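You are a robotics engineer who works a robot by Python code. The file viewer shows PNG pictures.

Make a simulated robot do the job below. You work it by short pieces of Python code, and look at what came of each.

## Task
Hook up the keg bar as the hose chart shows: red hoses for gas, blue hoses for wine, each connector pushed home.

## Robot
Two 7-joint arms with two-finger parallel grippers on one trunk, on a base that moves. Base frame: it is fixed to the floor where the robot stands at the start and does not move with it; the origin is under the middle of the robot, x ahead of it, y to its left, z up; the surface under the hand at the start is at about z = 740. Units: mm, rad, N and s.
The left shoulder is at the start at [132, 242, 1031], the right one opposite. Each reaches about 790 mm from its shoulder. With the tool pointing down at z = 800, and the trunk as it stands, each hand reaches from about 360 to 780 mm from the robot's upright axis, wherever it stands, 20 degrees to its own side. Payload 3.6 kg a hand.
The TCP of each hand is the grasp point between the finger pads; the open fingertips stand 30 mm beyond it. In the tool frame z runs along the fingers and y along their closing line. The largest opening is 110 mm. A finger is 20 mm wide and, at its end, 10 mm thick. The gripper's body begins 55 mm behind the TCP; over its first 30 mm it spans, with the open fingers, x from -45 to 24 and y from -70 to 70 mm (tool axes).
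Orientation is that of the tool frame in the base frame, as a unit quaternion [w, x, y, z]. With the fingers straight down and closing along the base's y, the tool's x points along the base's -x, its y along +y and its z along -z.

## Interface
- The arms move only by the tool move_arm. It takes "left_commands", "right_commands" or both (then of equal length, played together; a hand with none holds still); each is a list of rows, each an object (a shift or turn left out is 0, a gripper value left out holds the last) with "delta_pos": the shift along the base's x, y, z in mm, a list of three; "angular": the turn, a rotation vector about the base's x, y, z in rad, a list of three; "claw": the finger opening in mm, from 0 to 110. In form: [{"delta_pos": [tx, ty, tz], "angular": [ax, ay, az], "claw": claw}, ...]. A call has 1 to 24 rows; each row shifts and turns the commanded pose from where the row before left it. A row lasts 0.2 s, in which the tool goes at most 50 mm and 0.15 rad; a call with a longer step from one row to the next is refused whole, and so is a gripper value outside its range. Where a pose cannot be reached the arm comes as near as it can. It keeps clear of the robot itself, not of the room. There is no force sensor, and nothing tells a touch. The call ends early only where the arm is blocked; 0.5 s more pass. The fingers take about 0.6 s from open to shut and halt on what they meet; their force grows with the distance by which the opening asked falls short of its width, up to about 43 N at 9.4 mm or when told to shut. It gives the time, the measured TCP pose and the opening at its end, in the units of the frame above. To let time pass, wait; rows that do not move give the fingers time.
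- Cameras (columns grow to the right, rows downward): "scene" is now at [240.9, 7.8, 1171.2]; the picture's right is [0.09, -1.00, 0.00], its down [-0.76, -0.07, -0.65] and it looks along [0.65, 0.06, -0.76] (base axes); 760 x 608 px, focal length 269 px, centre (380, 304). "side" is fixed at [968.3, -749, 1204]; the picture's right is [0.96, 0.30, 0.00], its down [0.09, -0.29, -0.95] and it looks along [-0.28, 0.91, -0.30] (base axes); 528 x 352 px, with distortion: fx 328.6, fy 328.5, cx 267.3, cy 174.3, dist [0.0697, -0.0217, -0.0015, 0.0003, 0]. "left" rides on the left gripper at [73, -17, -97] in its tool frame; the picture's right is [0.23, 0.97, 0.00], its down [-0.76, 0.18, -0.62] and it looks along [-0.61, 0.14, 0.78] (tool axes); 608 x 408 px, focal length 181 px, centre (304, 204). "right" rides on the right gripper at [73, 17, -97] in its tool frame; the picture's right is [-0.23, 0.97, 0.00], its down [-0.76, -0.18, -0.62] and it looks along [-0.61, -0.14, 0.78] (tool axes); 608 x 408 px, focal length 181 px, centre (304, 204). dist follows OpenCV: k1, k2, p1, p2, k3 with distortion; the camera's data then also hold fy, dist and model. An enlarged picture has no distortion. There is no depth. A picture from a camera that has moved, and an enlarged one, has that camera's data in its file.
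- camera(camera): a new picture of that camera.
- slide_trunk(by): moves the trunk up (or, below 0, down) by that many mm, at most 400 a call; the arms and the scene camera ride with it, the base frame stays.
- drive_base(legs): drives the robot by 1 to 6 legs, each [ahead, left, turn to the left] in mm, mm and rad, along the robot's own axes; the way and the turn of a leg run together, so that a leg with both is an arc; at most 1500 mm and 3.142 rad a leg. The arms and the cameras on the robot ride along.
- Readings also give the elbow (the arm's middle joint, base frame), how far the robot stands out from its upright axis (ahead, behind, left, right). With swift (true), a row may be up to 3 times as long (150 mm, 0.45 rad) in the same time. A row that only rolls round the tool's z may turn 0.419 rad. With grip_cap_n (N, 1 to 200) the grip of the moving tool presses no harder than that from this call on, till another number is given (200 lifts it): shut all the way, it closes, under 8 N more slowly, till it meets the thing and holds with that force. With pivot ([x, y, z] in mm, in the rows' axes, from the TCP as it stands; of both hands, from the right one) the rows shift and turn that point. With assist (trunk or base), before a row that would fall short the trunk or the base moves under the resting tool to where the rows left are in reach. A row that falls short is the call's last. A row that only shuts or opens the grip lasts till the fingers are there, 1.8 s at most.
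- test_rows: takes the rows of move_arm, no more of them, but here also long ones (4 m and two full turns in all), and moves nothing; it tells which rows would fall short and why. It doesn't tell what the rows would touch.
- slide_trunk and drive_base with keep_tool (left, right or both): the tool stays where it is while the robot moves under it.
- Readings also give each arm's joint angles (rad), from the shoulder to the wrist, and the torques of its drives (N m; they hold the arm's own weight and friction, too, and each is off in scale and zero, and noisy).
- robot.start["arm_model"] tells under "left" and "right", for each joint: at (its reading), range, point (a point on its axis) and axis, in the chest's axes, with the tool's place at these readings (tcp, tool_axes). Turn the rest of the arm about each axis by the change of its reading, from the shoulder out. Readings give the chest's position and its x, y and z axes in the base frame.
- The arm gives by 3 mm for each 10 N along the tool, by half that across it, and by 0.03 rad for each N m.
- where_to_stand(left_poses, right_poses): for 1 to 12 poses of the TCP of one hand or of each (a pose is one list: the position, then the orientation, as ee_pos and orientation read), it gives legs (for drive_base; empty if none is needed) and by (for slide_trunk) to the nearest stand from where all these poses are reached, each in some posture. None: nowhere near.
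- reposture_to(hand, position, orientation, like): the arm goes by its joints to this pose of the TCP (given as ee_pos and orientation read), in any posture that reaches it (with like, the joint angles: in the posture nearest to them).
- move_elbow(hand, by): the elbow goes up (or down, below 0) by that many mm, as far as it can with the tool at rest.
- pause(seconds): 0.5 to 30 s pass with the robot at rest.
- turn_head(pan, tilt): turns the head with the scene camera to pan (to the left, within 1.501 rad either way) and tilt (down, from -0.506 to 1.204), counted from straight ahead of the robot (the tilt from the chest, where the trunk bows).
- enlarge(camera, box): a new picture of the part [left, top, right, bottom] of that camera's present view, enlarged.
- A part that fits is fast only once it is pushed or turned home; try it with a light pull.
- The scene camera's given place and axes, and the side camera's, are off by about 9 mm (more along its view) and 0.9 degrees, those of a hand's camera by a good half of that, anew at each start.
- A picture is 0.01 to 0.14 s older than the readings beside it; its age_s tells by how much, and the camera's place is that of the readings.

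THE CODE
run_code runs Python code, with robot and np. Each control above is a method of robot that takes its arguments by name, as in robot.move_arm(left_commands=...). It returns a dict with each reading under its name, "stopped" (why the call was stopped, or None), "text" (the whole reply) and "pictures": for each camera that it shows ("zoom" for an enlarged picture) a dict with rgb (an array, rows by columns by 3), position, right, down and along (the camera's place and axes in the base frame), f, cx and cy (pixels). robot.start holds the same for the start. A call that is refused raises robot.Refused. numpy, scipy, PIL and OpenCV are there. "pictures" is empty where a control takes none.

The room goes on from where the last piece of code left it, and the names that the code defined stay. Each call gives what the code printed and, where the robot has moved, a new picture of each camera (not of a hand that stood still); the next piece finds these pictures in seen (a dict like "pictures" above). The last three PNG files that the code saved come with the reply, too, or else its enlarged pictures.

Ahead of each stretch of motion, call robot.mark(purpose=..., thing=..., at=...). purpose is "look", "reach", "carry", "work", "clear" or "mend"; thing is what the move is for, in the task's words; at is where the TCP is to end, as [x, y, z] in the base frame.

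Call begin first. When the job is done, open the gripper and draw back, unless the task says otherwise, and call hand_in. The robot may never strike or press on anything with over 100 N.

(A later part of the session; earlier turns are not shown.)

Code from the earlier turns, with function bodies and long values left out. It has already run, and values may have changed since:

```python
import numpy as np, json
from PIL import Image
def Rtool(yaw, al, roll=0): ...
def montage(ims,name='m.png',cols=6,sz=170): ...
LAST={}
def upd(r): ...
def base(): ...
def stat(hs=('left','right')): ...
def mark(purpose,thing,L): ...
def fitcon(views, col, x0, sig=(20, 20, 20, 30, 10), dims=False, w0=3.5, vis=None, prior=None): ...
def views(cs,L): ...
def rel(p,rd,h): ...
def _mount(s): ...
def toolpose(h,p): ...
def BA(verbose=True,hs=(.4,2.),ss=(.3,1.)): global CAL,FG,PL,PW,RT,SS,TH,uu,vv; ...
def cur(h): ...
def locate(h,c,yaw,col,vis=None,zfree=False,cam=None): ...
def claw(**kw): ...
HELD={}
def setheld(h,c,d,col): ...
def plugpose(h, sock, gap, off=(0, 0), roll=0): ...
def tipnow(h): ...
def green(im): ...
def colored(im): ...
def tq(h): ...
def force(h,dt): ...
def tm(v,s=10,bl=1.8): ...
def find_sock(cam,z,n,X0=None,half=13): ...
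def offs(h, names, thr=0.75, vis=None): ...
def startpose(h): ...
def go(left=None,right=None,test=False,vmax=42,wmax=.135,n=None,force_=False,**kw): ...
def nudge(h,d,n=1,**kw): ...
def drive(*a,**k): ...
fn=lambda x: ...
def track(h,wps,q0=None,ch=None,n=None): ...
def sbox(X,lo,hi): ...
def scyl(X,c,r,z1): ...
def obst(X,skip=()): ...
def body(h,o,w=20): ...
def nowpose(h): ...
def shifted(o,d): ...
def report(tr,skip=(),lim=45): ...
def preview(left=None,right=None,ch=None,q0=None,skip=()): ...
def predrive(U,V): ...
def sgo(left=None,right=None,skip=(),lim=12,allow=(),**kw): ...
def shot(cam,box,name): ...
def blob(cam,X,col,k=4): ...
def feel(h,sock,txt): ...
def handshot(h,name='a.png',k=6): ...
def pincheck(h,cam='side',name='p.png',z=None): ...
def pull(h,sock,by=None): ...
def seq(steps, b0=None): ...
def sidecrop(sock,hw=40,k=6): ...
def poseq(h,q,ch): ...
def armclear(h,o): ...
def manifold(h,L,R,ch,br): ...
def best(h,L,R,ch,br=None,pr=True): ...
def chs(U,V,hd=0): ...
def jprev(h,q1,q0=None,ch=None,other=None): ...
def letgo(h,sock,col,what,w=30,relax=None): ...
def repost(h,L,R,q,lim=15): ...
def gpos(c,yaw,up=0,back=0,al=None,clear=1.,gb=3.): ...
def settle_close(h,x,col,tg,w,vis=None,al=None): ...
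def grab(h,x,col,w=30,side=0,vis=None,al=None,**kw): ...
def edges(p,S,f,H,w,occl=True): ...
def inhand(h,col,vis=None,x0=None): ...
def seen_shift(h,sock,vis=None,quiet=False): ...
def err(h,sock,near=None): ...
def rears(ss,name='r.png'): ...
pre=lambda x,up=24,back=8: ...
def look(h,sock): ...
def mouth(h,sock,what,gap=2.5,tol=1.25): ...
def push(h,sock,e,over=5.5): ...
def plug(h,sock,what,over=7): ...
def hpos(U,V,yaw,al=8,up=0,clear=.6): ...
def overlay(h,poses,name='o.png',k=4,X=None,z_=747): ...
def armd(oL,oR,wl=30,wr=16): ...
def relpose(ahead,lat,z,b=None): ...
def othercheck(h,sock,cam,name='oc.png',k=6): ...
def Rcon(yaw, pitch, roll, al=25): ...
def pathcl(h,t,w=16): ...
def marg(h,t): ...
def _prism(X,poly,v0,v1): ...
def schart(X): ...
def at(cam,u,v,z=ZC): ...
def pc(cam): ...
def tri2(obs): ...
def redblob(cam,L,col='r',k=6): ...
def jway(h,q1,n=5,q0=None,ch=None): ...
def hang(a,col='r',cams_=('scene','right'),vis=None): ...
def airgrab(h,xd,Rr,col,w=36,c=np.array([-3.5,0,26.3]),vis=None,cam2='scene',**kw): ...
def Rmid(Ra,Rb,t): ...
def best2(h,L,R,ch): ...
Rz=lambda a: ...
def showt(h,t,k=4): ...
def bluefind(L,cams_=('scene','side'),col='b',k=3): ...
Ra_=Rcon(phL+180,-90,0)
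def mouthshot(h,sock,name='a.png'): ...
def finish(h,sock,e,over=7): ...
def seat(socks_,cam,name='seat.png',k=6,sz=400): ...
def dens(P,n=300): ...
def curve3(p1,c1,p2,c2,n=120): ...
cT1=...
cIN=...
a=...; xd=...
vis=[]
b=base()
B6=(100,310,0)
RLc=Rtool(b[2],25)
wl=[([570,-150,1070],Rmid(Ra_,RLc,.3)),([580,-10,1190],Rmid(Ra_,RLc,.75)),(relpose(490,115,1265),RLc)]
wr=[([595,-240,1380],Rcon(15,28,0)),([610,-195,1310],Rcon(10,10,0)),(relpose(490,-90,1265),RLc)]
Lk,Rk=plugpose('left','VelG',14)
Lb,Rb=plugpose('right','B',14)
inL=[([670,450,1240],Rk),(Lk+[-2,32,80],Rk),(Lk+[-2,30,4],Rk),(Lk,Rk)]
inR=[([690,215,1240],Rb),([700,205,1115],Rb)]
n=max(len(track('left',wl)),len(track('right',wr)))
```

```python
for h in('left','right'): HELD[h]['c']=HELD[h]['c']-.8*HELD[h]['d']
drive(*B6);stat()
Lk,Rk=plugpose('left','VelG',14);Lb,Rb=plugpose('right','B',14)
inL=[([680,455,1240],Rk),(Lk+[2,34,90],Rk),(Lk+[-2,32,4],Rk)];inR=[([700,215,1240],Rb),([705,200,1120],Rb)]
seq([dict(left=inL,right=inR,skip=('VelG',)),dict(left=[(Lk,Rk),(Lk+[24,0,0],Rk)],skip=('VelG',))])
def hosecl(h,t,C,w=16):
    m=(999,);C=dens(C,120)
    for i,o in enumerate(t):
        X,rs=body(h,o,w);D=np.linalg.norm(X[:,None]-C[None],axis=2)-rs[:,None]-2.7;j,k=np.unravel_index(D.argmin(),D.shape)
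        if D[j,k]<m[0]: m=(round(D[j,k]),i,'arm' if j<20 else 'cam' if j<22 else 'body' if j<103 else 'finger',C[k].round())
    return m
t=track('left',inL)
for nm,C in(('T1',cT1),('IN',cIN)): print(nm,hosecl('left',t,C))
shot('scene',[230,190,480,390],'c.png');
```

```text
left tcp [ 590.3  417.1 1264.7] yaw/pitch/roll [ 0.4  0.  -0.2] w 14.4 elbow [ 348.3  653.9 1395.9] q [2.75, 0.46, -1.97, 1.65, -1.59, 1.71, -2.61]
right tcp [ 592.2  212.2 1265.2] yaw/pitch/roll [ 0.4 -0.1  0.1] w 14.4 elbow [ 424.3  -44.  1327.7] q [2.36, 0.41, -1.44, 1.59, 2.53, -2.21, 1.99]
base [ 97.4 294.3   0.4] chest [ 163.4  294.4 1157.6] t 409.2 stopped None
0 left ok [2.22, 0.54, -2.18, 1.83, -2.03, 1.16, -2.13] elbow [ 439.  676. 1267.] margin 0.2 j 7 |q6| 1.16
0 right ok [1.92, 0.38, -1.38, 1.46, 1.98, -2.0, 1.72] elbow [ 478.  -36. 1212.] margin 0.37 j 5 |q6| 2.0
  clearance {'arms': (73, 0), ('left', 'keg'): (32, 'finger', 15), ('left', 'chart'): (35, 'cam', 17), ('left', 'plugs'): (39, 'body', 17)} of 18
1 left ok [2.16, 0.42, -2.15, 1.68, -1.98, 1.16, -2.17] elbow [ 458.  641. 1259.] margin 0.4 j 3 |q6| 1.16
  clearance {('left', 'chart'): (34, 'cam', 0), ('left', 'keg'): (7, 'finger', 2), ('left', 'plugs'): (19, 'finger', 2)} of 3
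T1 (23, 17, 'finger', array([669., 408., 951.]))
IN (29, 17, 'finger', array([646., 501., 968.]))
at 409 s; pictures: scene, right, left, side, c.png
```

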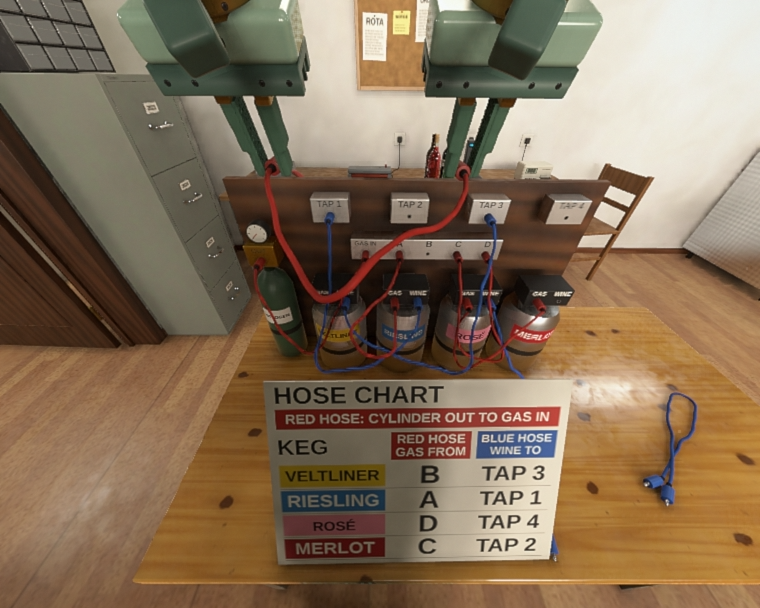

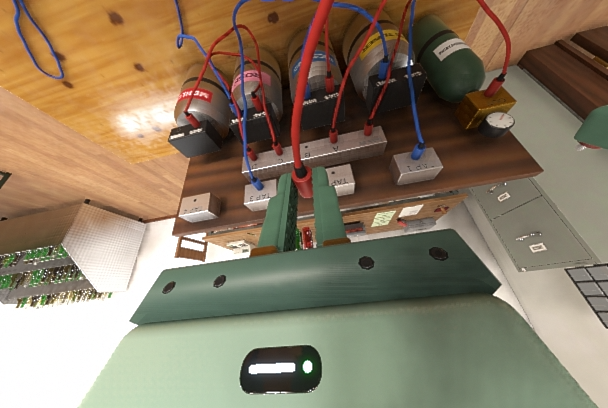

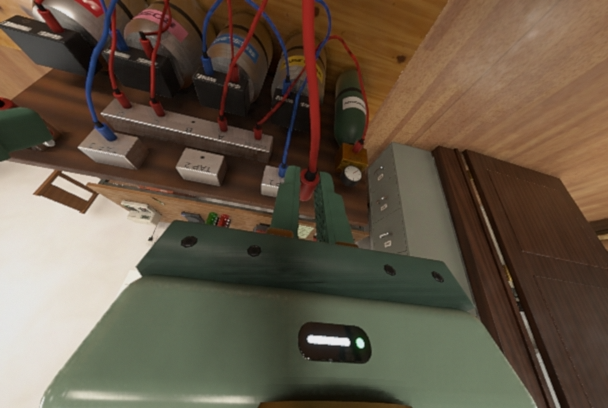

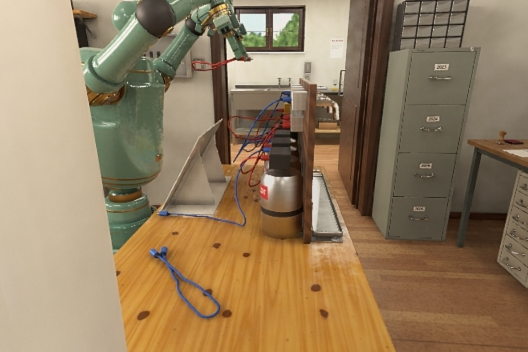

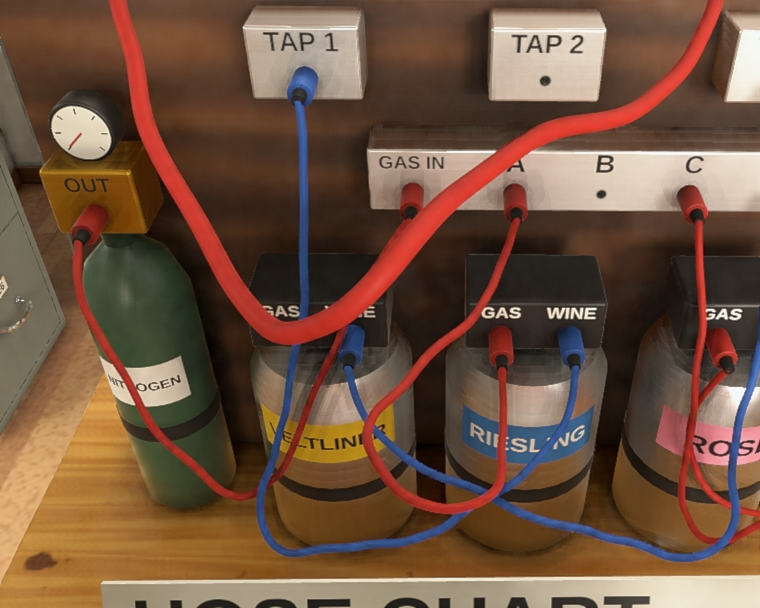

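```python
inR=[([700,220,1240],Rb),([705,208,1115],Rb)]
sgo(left=inL,right=inR,skip=('VelG',),vmax=32)
IH=look('left','VelG');stat()
```

```text
clearance {'arms': (72, 0), ('left', 'keg'): (32, 'finger', 15), ('left', 'chart'): (35, 'cam', 17), ('left', 'plugs'): (39, 'body', 17)} of 18
left in hand [-3.84, -0.2, 25.78] tilt 24.3 skew -0.0
  VelG 0.90 [-0.1  0.1]; B 0.99 [-0.4  0.3] -> [-0.1 -0.1  0.2]
tip - socket [-15.3  31.5   5.1]
px/mm 11.126404738179735
left tcp [664.8 450.  986.5] yaw/pitch/roll [-0.1  0.2  0.2] w 14.4 elbow [ 438.   674.4 1266.6] q [2.22, 0.53, -2.17, 1.83, -2.03, 1.17, -2.14]
right tcp [ 703.8  205.5 1117.8] yaw/pitch/roll [-0.1  0.1  0. ] w 14.4 elbow [ 477.5  -29.3 1210.7] q [1.93, 0.37, -1.4, 1.46, 1.98, -1.98, 1.72]
base [ 97.4 294.    0.4] chest [ 163.4  294.8 1155.7] t 412.4 stopped None
at 412 s; pictures: scene, right, left, side, m.png, p.png
```

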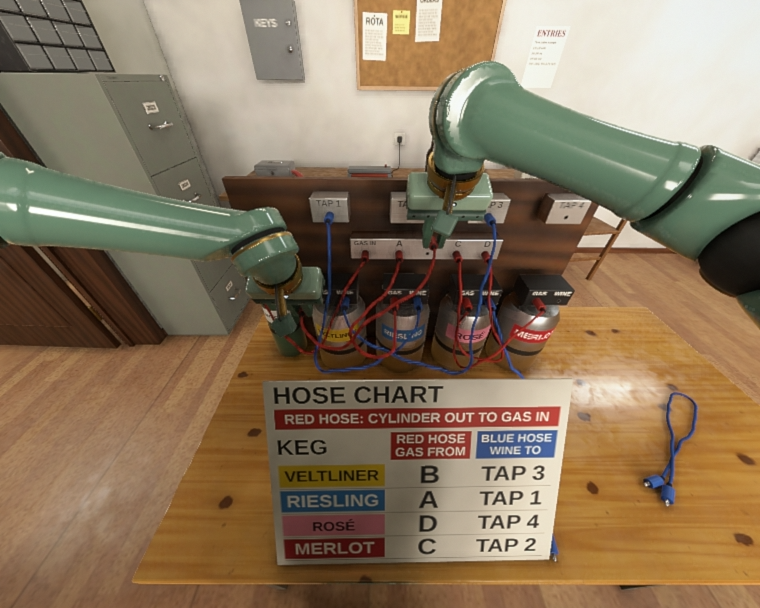

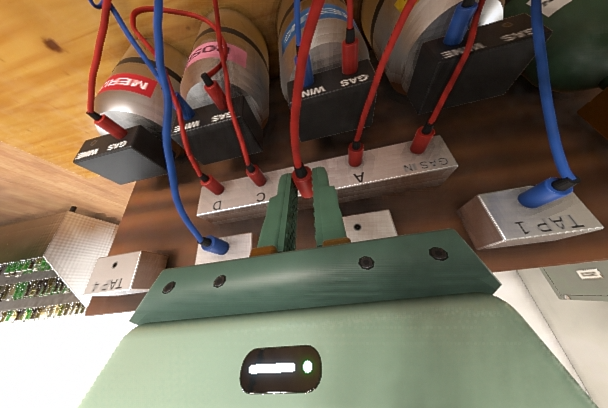

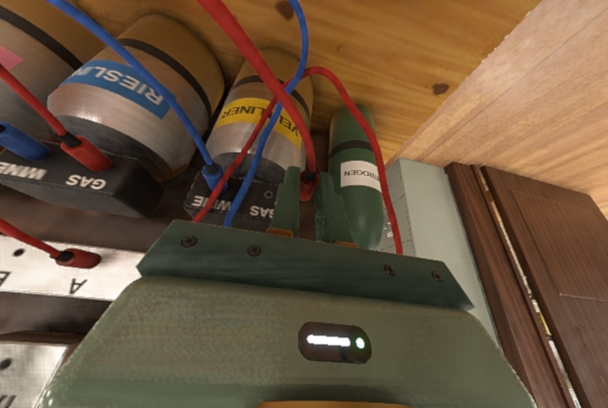

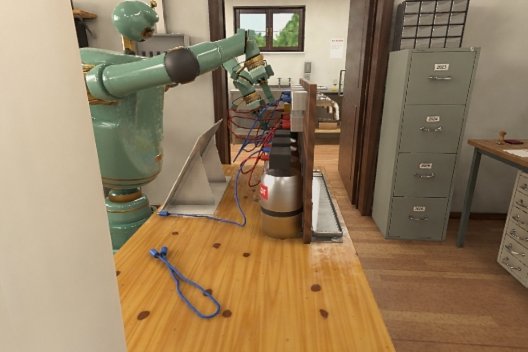

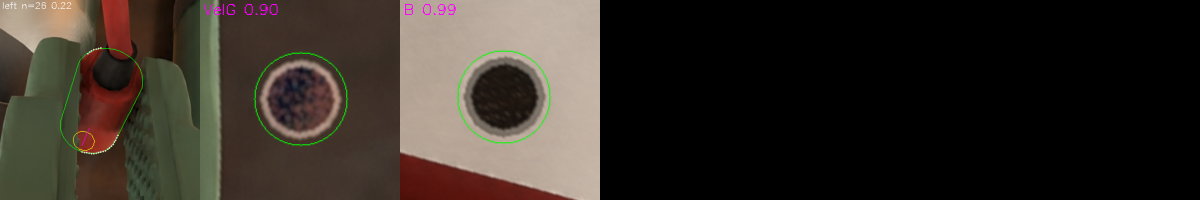

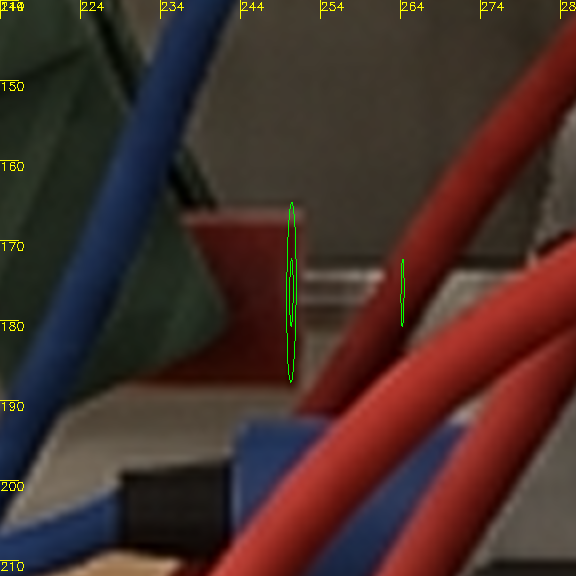

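```python
HELD['left']['c']=HELD['left']['c']+.5*HELD['left']['d']+[0,0,.2]
Lk,Rk=plugpose('left','VelG',12)
sgo(left=[(Lk,Rk)],skip=('VelG',),vmax=14)
IH=look('left','VelG');stat(['left']);mouthshot('left','VelG')
```

```text
clearance {('left', 'chart'): (35, 'cam', 0), ('left', 'keg'): (30, 'finger', 1), ('left', 'plugs'): (22, 'finger', 1)} of 2
left in hand [-4.15, -0.02, 26.22] tilt 24.9 skew -0.0
  (VelG 0.54); B 0.98 [ 0.  -0.6] -> [-0.   0.  -0.3]
tip - socket [-12.5  -0.8  -0.1]
px/mm 11.35933924921589
left tcp [667.2 417.9 981.1] yaw/pitch/roll [-0.  -0.  -0.2] w 14.4 elbow [ 448.4  648.  1263.9] q [2.19, 0.45, -2.14, 1.78, -2.02, 1.18, -2.09]
base [ 97.4 294.    0.4] chest [ 163.4  294.6 1155.7] t 413.7 stopped None
at 414 s; pictures: scene, left, side, m.png, p.png, a.png
```

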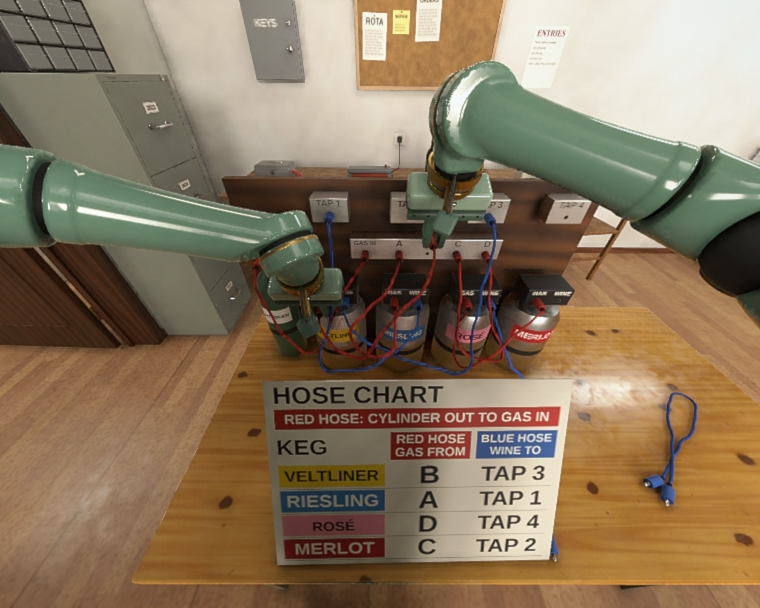

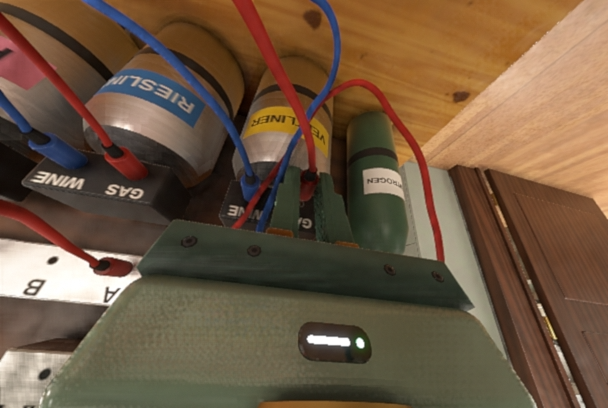

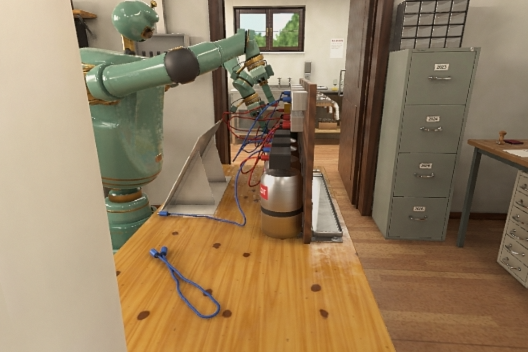

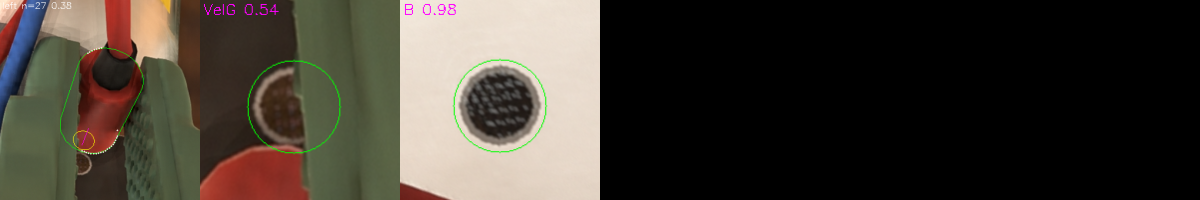

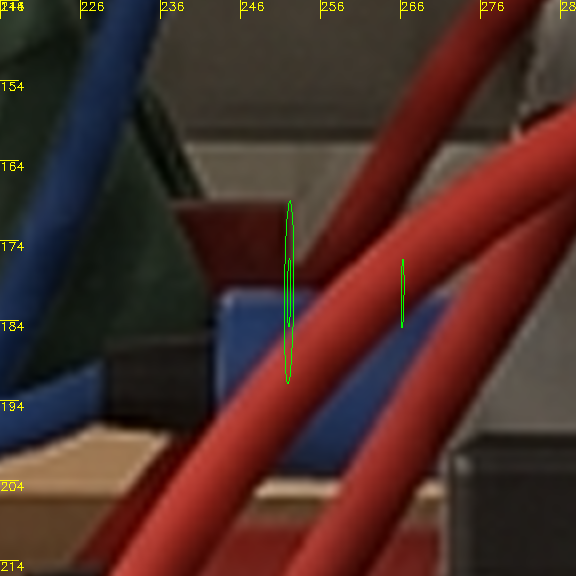

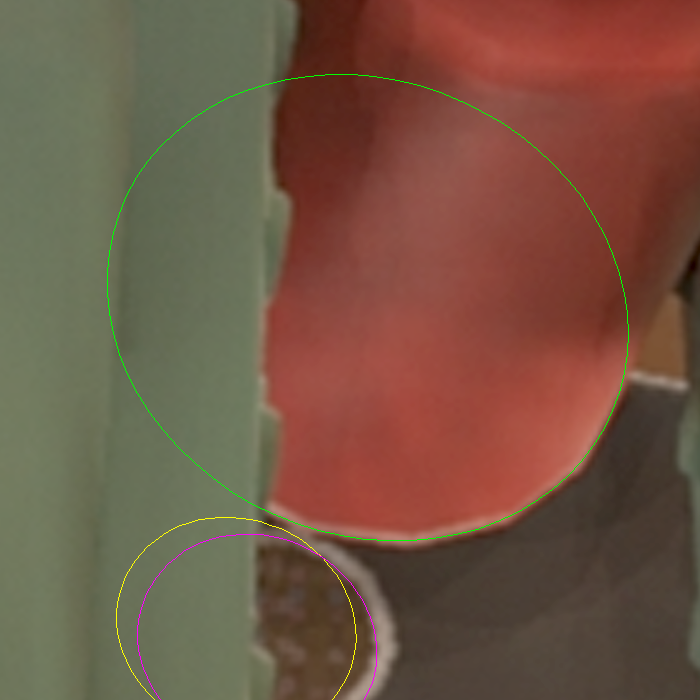

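```python
mark('work','red hose into VELTLINER gas',plugpose('left','VelG',-10)[0])
L,R=plugpose('left','VelG',3,off=(.5,0));go(left=[(L,R)],vmax=9);e=err('left','VelG');mouthshot('left','VelG');pincheck('left')
```

```text
(VelG 0.30); B 0.99 [-0.4 -1.8] -> [-0.1 -0.1 -1. ]
left VelG tip - socket [-2.9  0.6  0.4]
px/mm 11.352737146198642
at 414 s; pictures: scene, left, side, a.png, p.png
```

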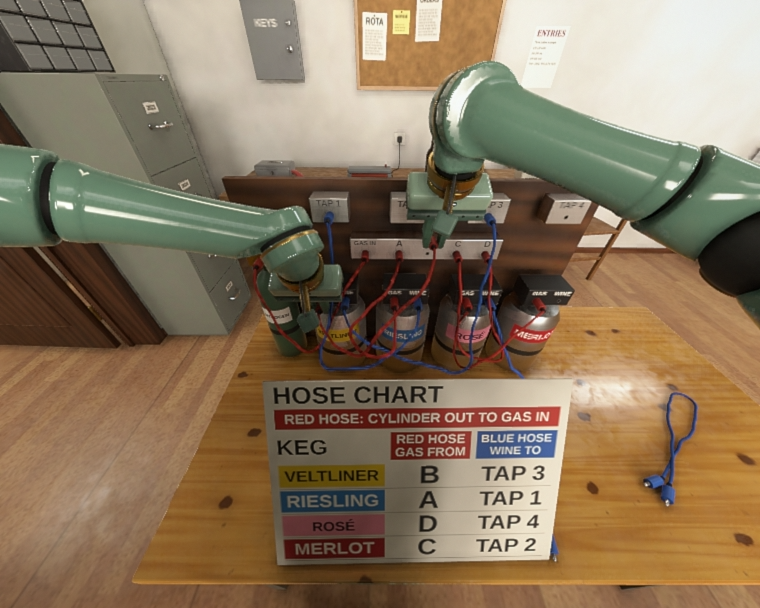

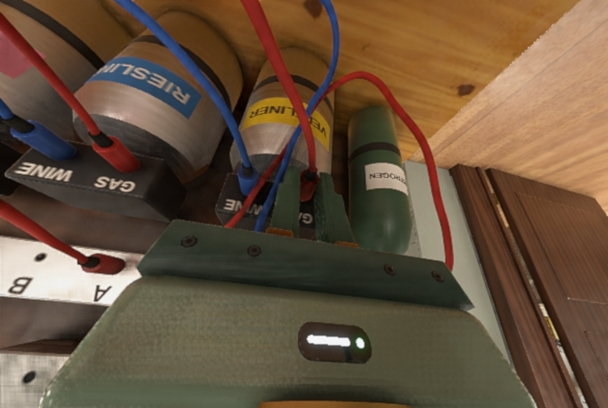

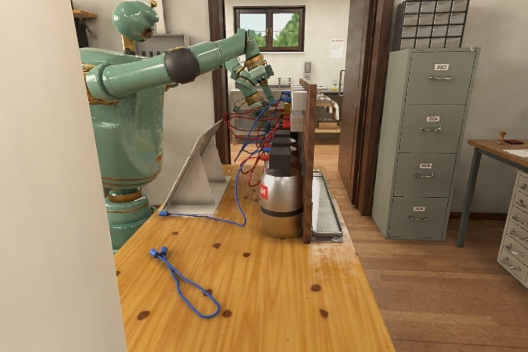

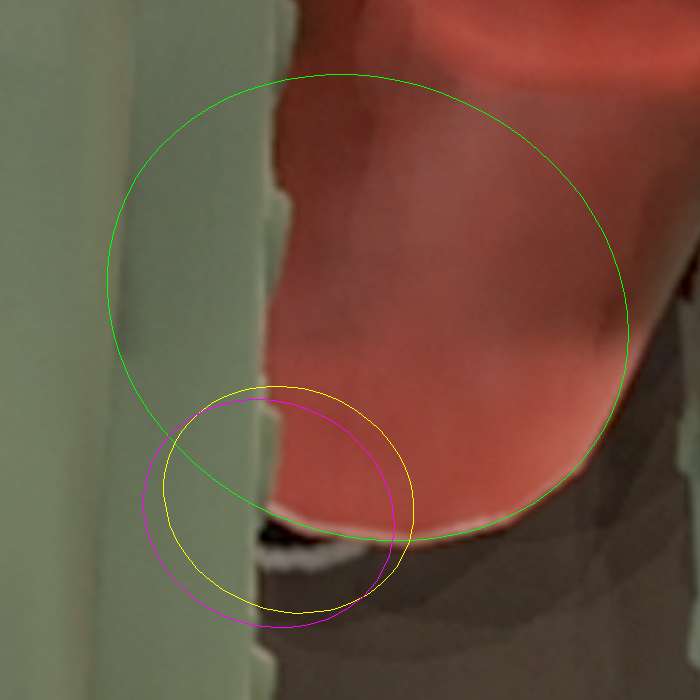

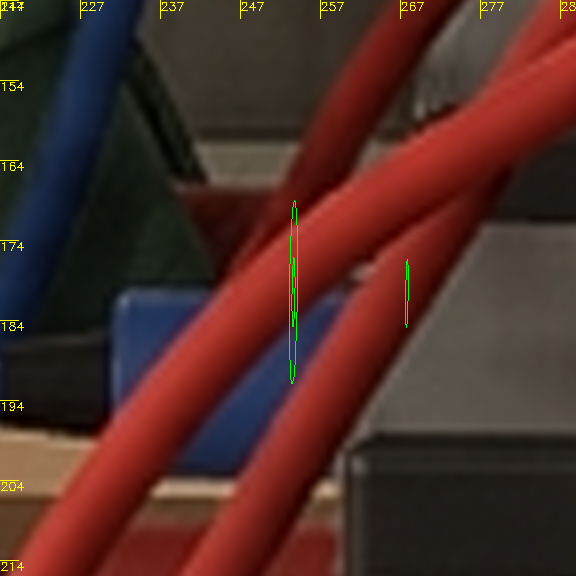

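```python
d,F=finish('left','VelG',[-2.6,.2,2.0],over=7)
```

```text
push tip [ 8.8 -0.8 -0.1] force [13.5 -1.7 -1.2]
at 416 s; pictures: scene, left, side, a.png
```

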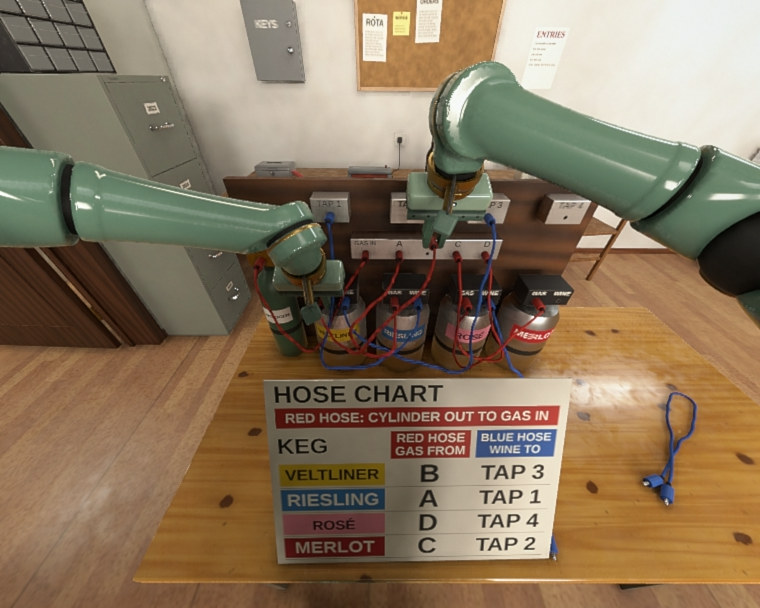

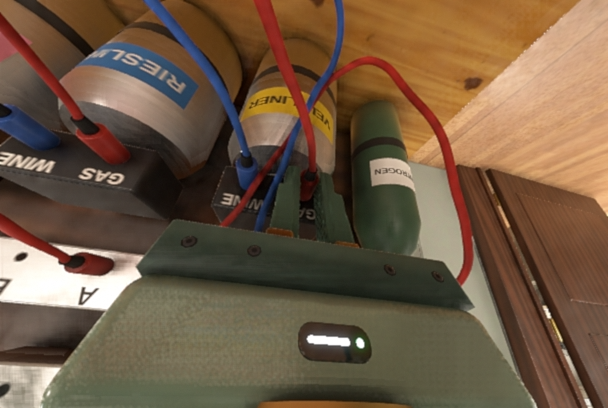

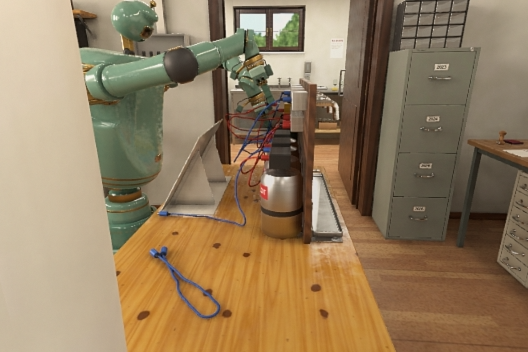

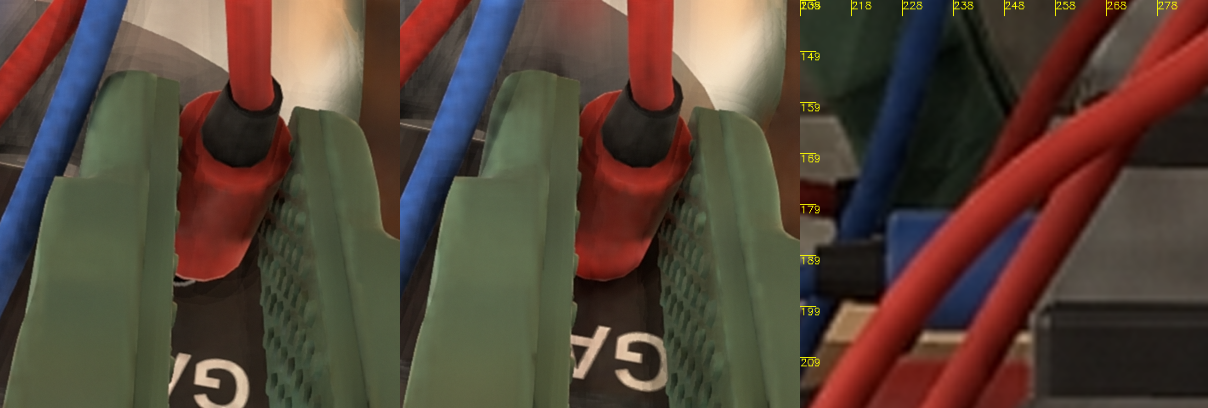

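```python
nudge('left',[1.8,0,0]);d,F=feel('left','VelG','more')
z=handshot('left','b.png');pincheck('left')
```

```text
more tip [ 8.7 -0.8 -0.1] force [17.1 -2.4 -1.7] 
px/mm 11.380835654729545
at 416 s; pictures: scene, side, b.png, p.png
```

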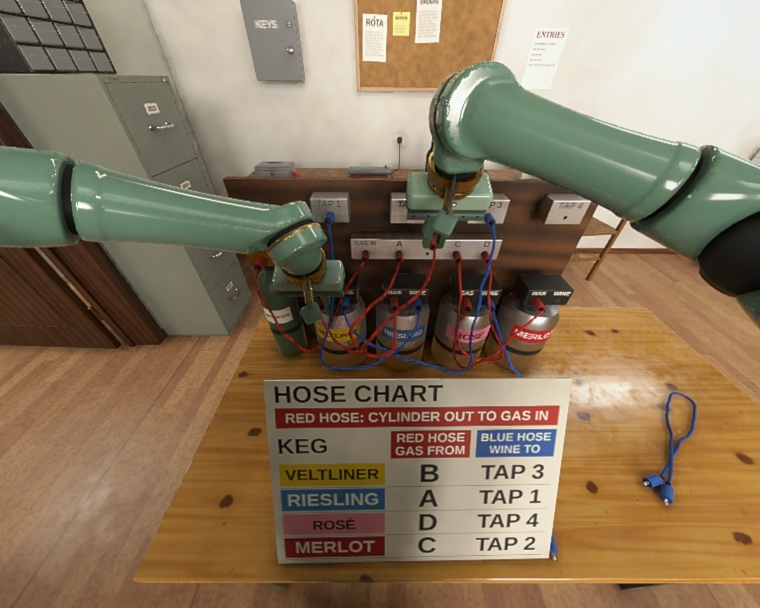

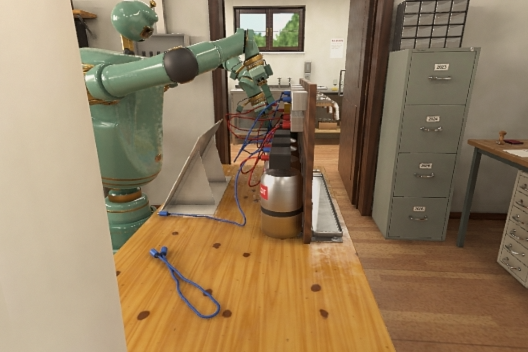

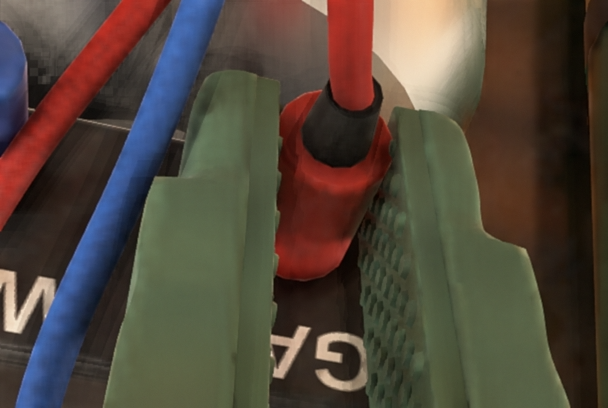

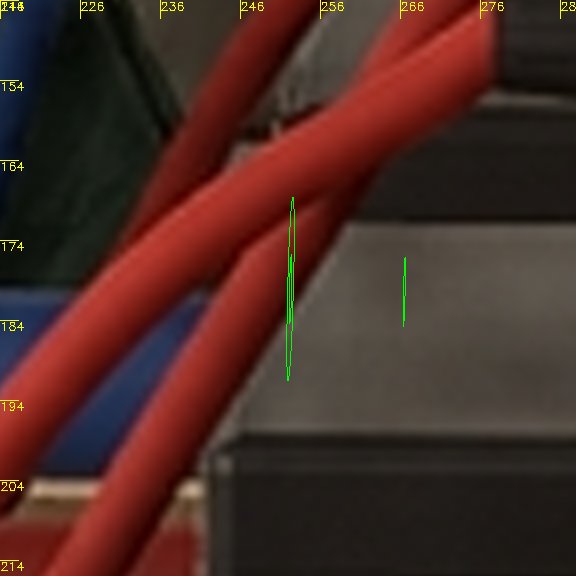

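```python
L0=letgo('left','VelG','r','red hose in VELTLINER gas',w=27)
Lb,Rb=plugpose('right','B',14)
mark('carry','red hose to outlet B',Lb)
sgo(left=[(L0+[-24,2,48],None),([640,438,1110],None),([625,440,1195],None)],right=[(Lb+[-10,2,16],Rb),(Lb,Rb)],skip=('VelG','B'),vmax=32)
IH=look('right','B');stat();seat(['VelG','VelW','RieG'],'left')
```

```text
clearance {('left', 'keg'): (14, 'finger', 0), ('left', 'plugs'): (17, 'finger', 0), 'arms': (76, 2), ('right', 'plugs'): (28, 'body', 11), ('right', 'man'): (31, 'finger', 11), ('right', 'tap'): (35, 'body', 11), ('right', 'keg'): (38, 'finger', 11)} of 12
right in hand [-1.76, -0.26, 29.83] tilt 25.1 skew 0.1
  B 0.94 [0.6 0.6] -> [0.3 0.5 0.4]
tip - socket [-13.1  -1.    0. ]
px/mm 13.680004638791912
left tcp [ 624.6  441.1 1195.2] yaw/pitch/roll [ 0.1 -0.3 -0.3] w 27.4 elbow [ 371.   674.9 1359. ] q [2.61, 0.54, -2.01, 1.74, -1.7, 1.57, -2.53]
right tcp [ 727.5  199.4 1063.1] yaw/pitch/roll [-0.   0.   0.1] w 14.4 elbow [ 481.   -32.4 1177. ] q [1.81, 0.38, -1.4, 1.42, 1.83, -1.88, 1.63]
base [ 97.4 294.    0.4] chest [ 163.7  295.6 1157.1] t 419.4 stopped None
at 419 s; pictures: scene, right, left, side, m.png, p.png, seat.png
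```

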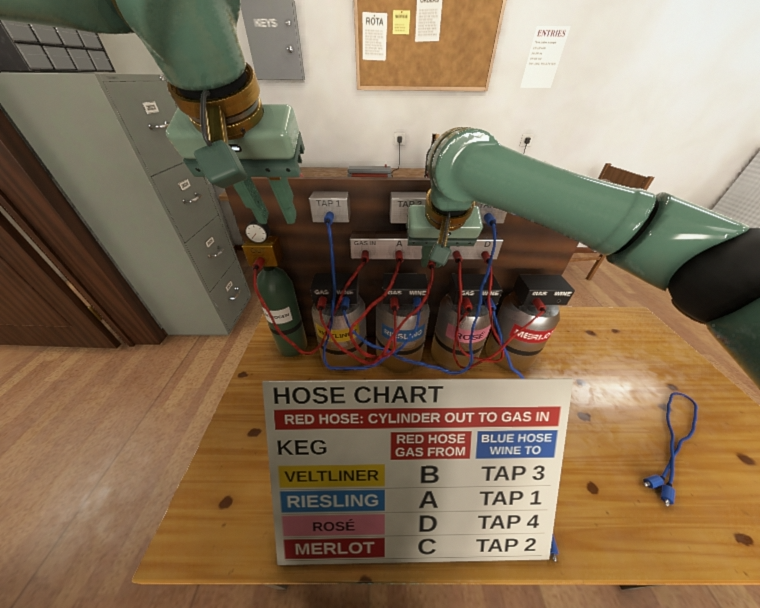

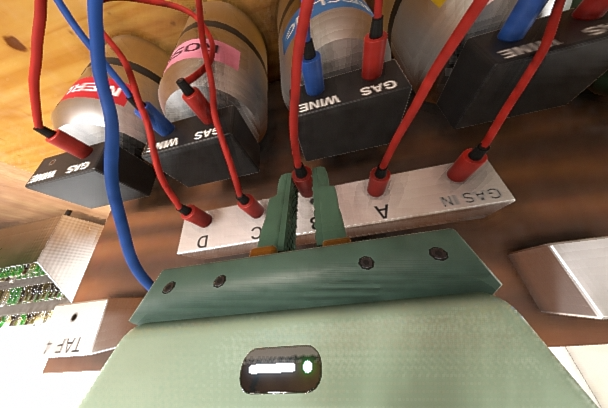

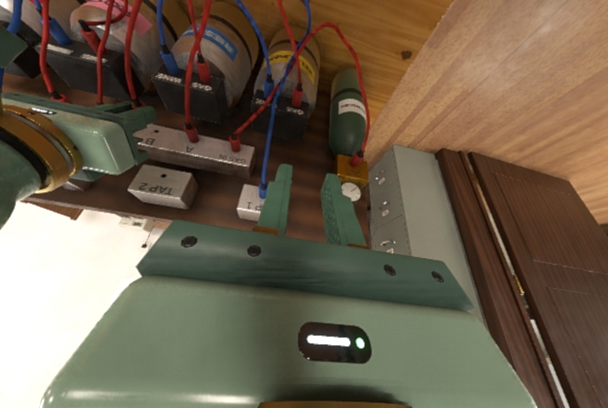

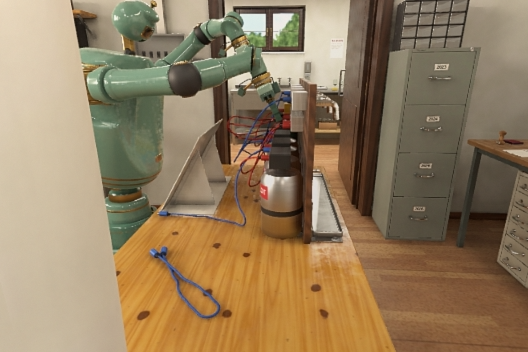

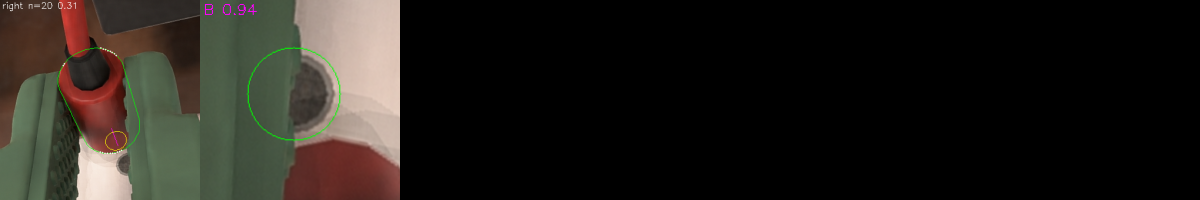

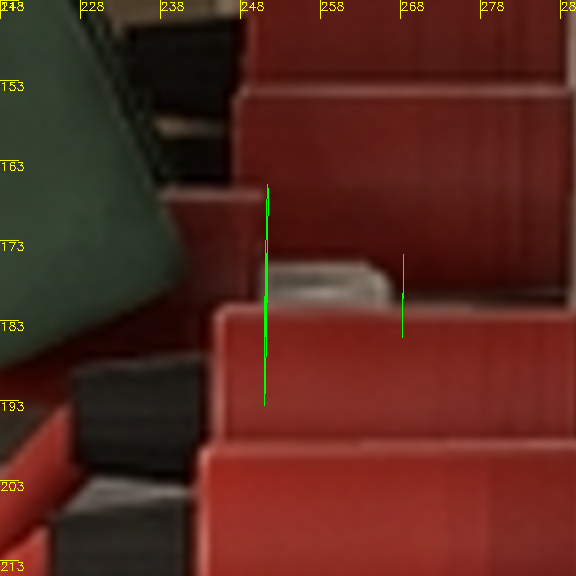

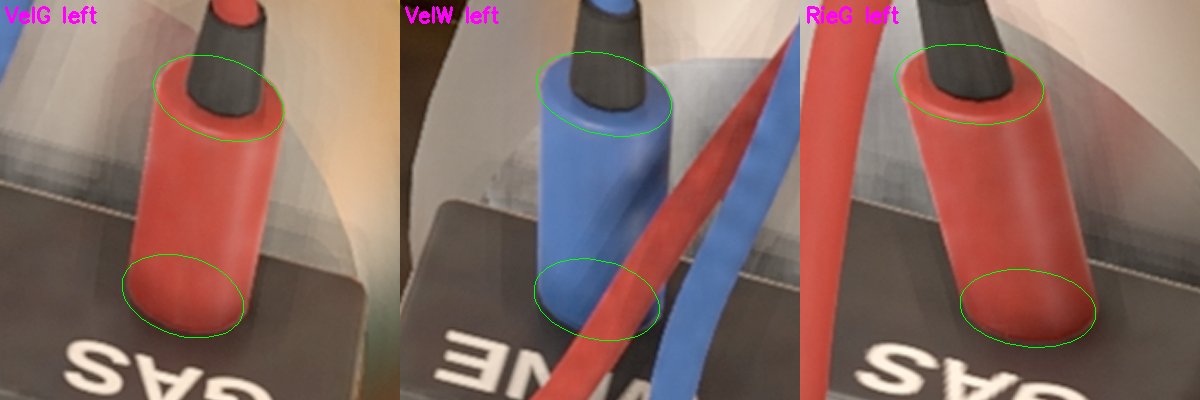

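```python
mark('work','red hose into outlet B',plugpose('right','B',-10)[0])
L,R=plugpose('right','B',3.5,off=(.4,0));go(right=[(L,R)],vmax=9);e=err('right','B');mouthshot('right','B');pincheck('right');othercheck('right','B','left')
```

```text
B 0.86 [-0.1  1.3] -> [ 0.5 -0.2  1. ]
right B tip - socket [-4.6 -0.2 -0.7]
px/mm 13.695573272846929
at 420 s; pictures: scene, right, side, a.png, p.png, oc.png
```

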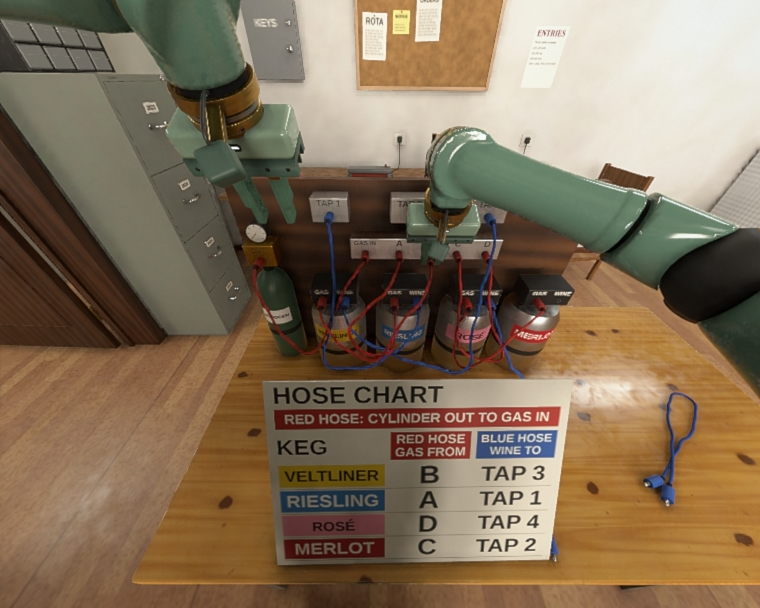

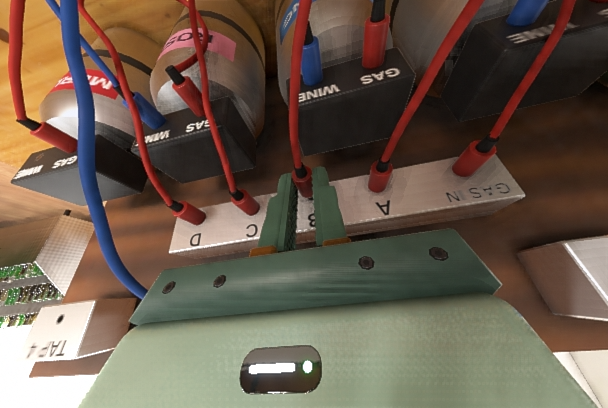

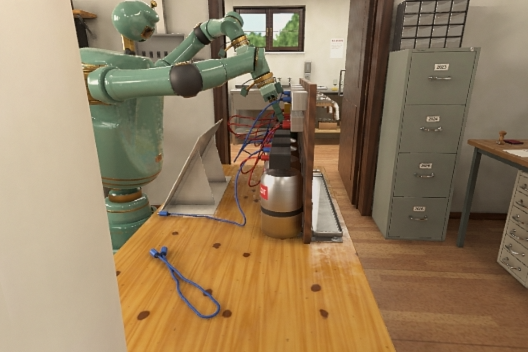

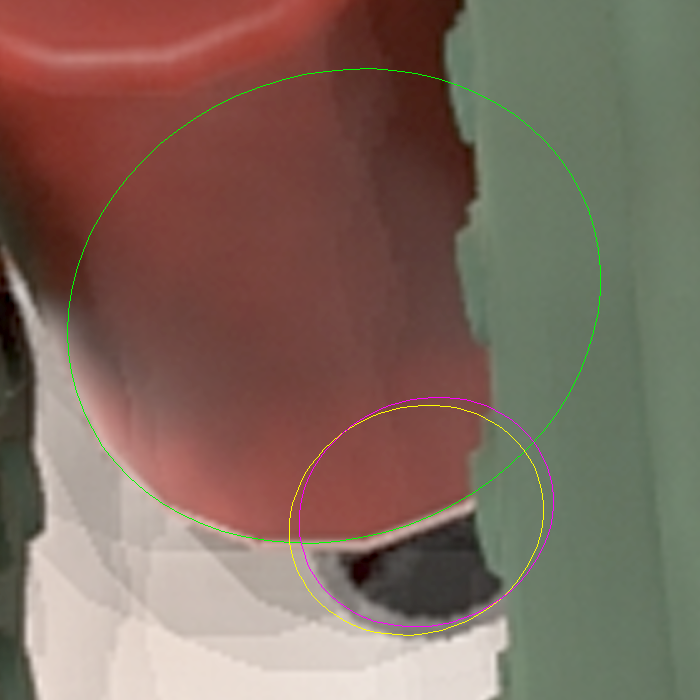

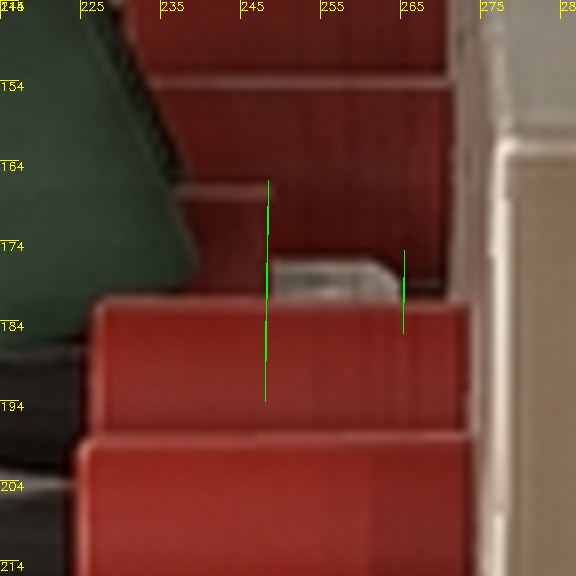

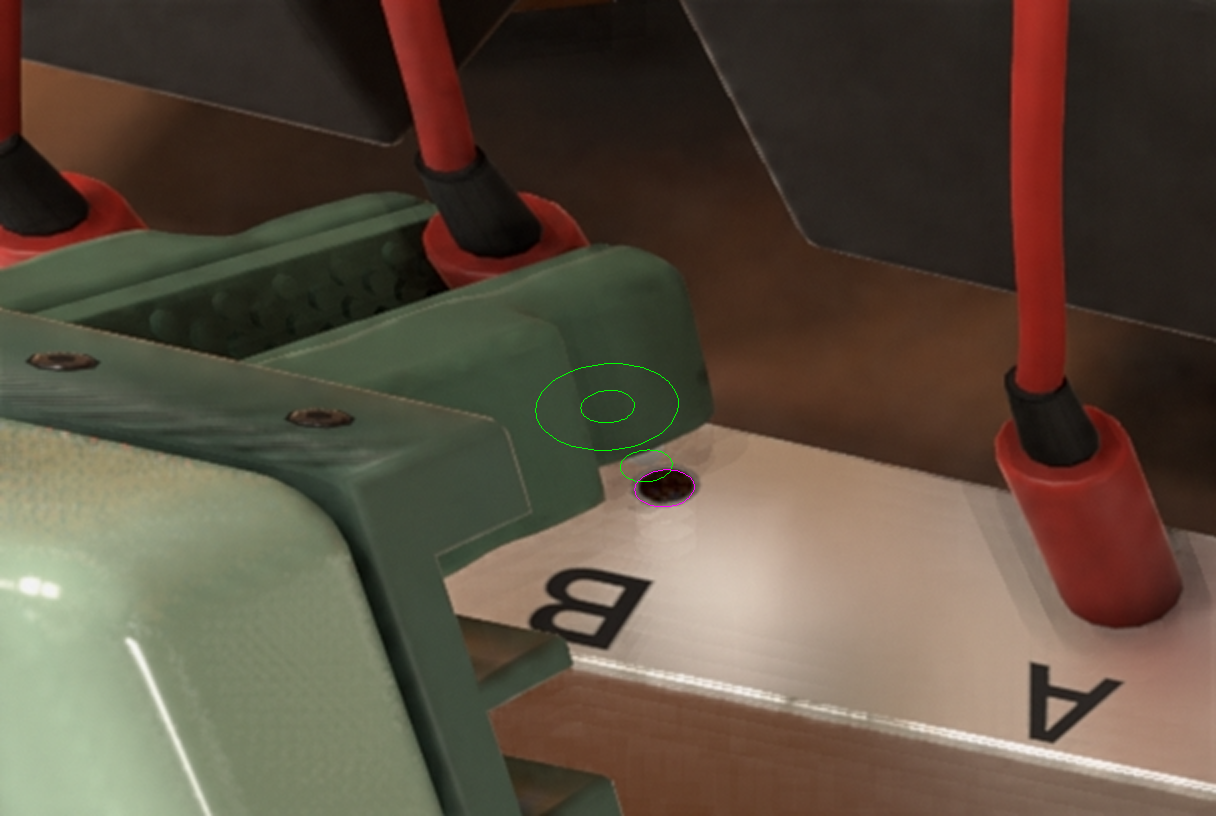

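```python
d,F=finish('right','B',[-4.2,-.6,-.4],over=7.5)
```

```text
push tip [11.3  0.3 -0.8] force [17.4  2.4  6. ]
at 421 s; pictures: scene, right, left, side, a.png
```

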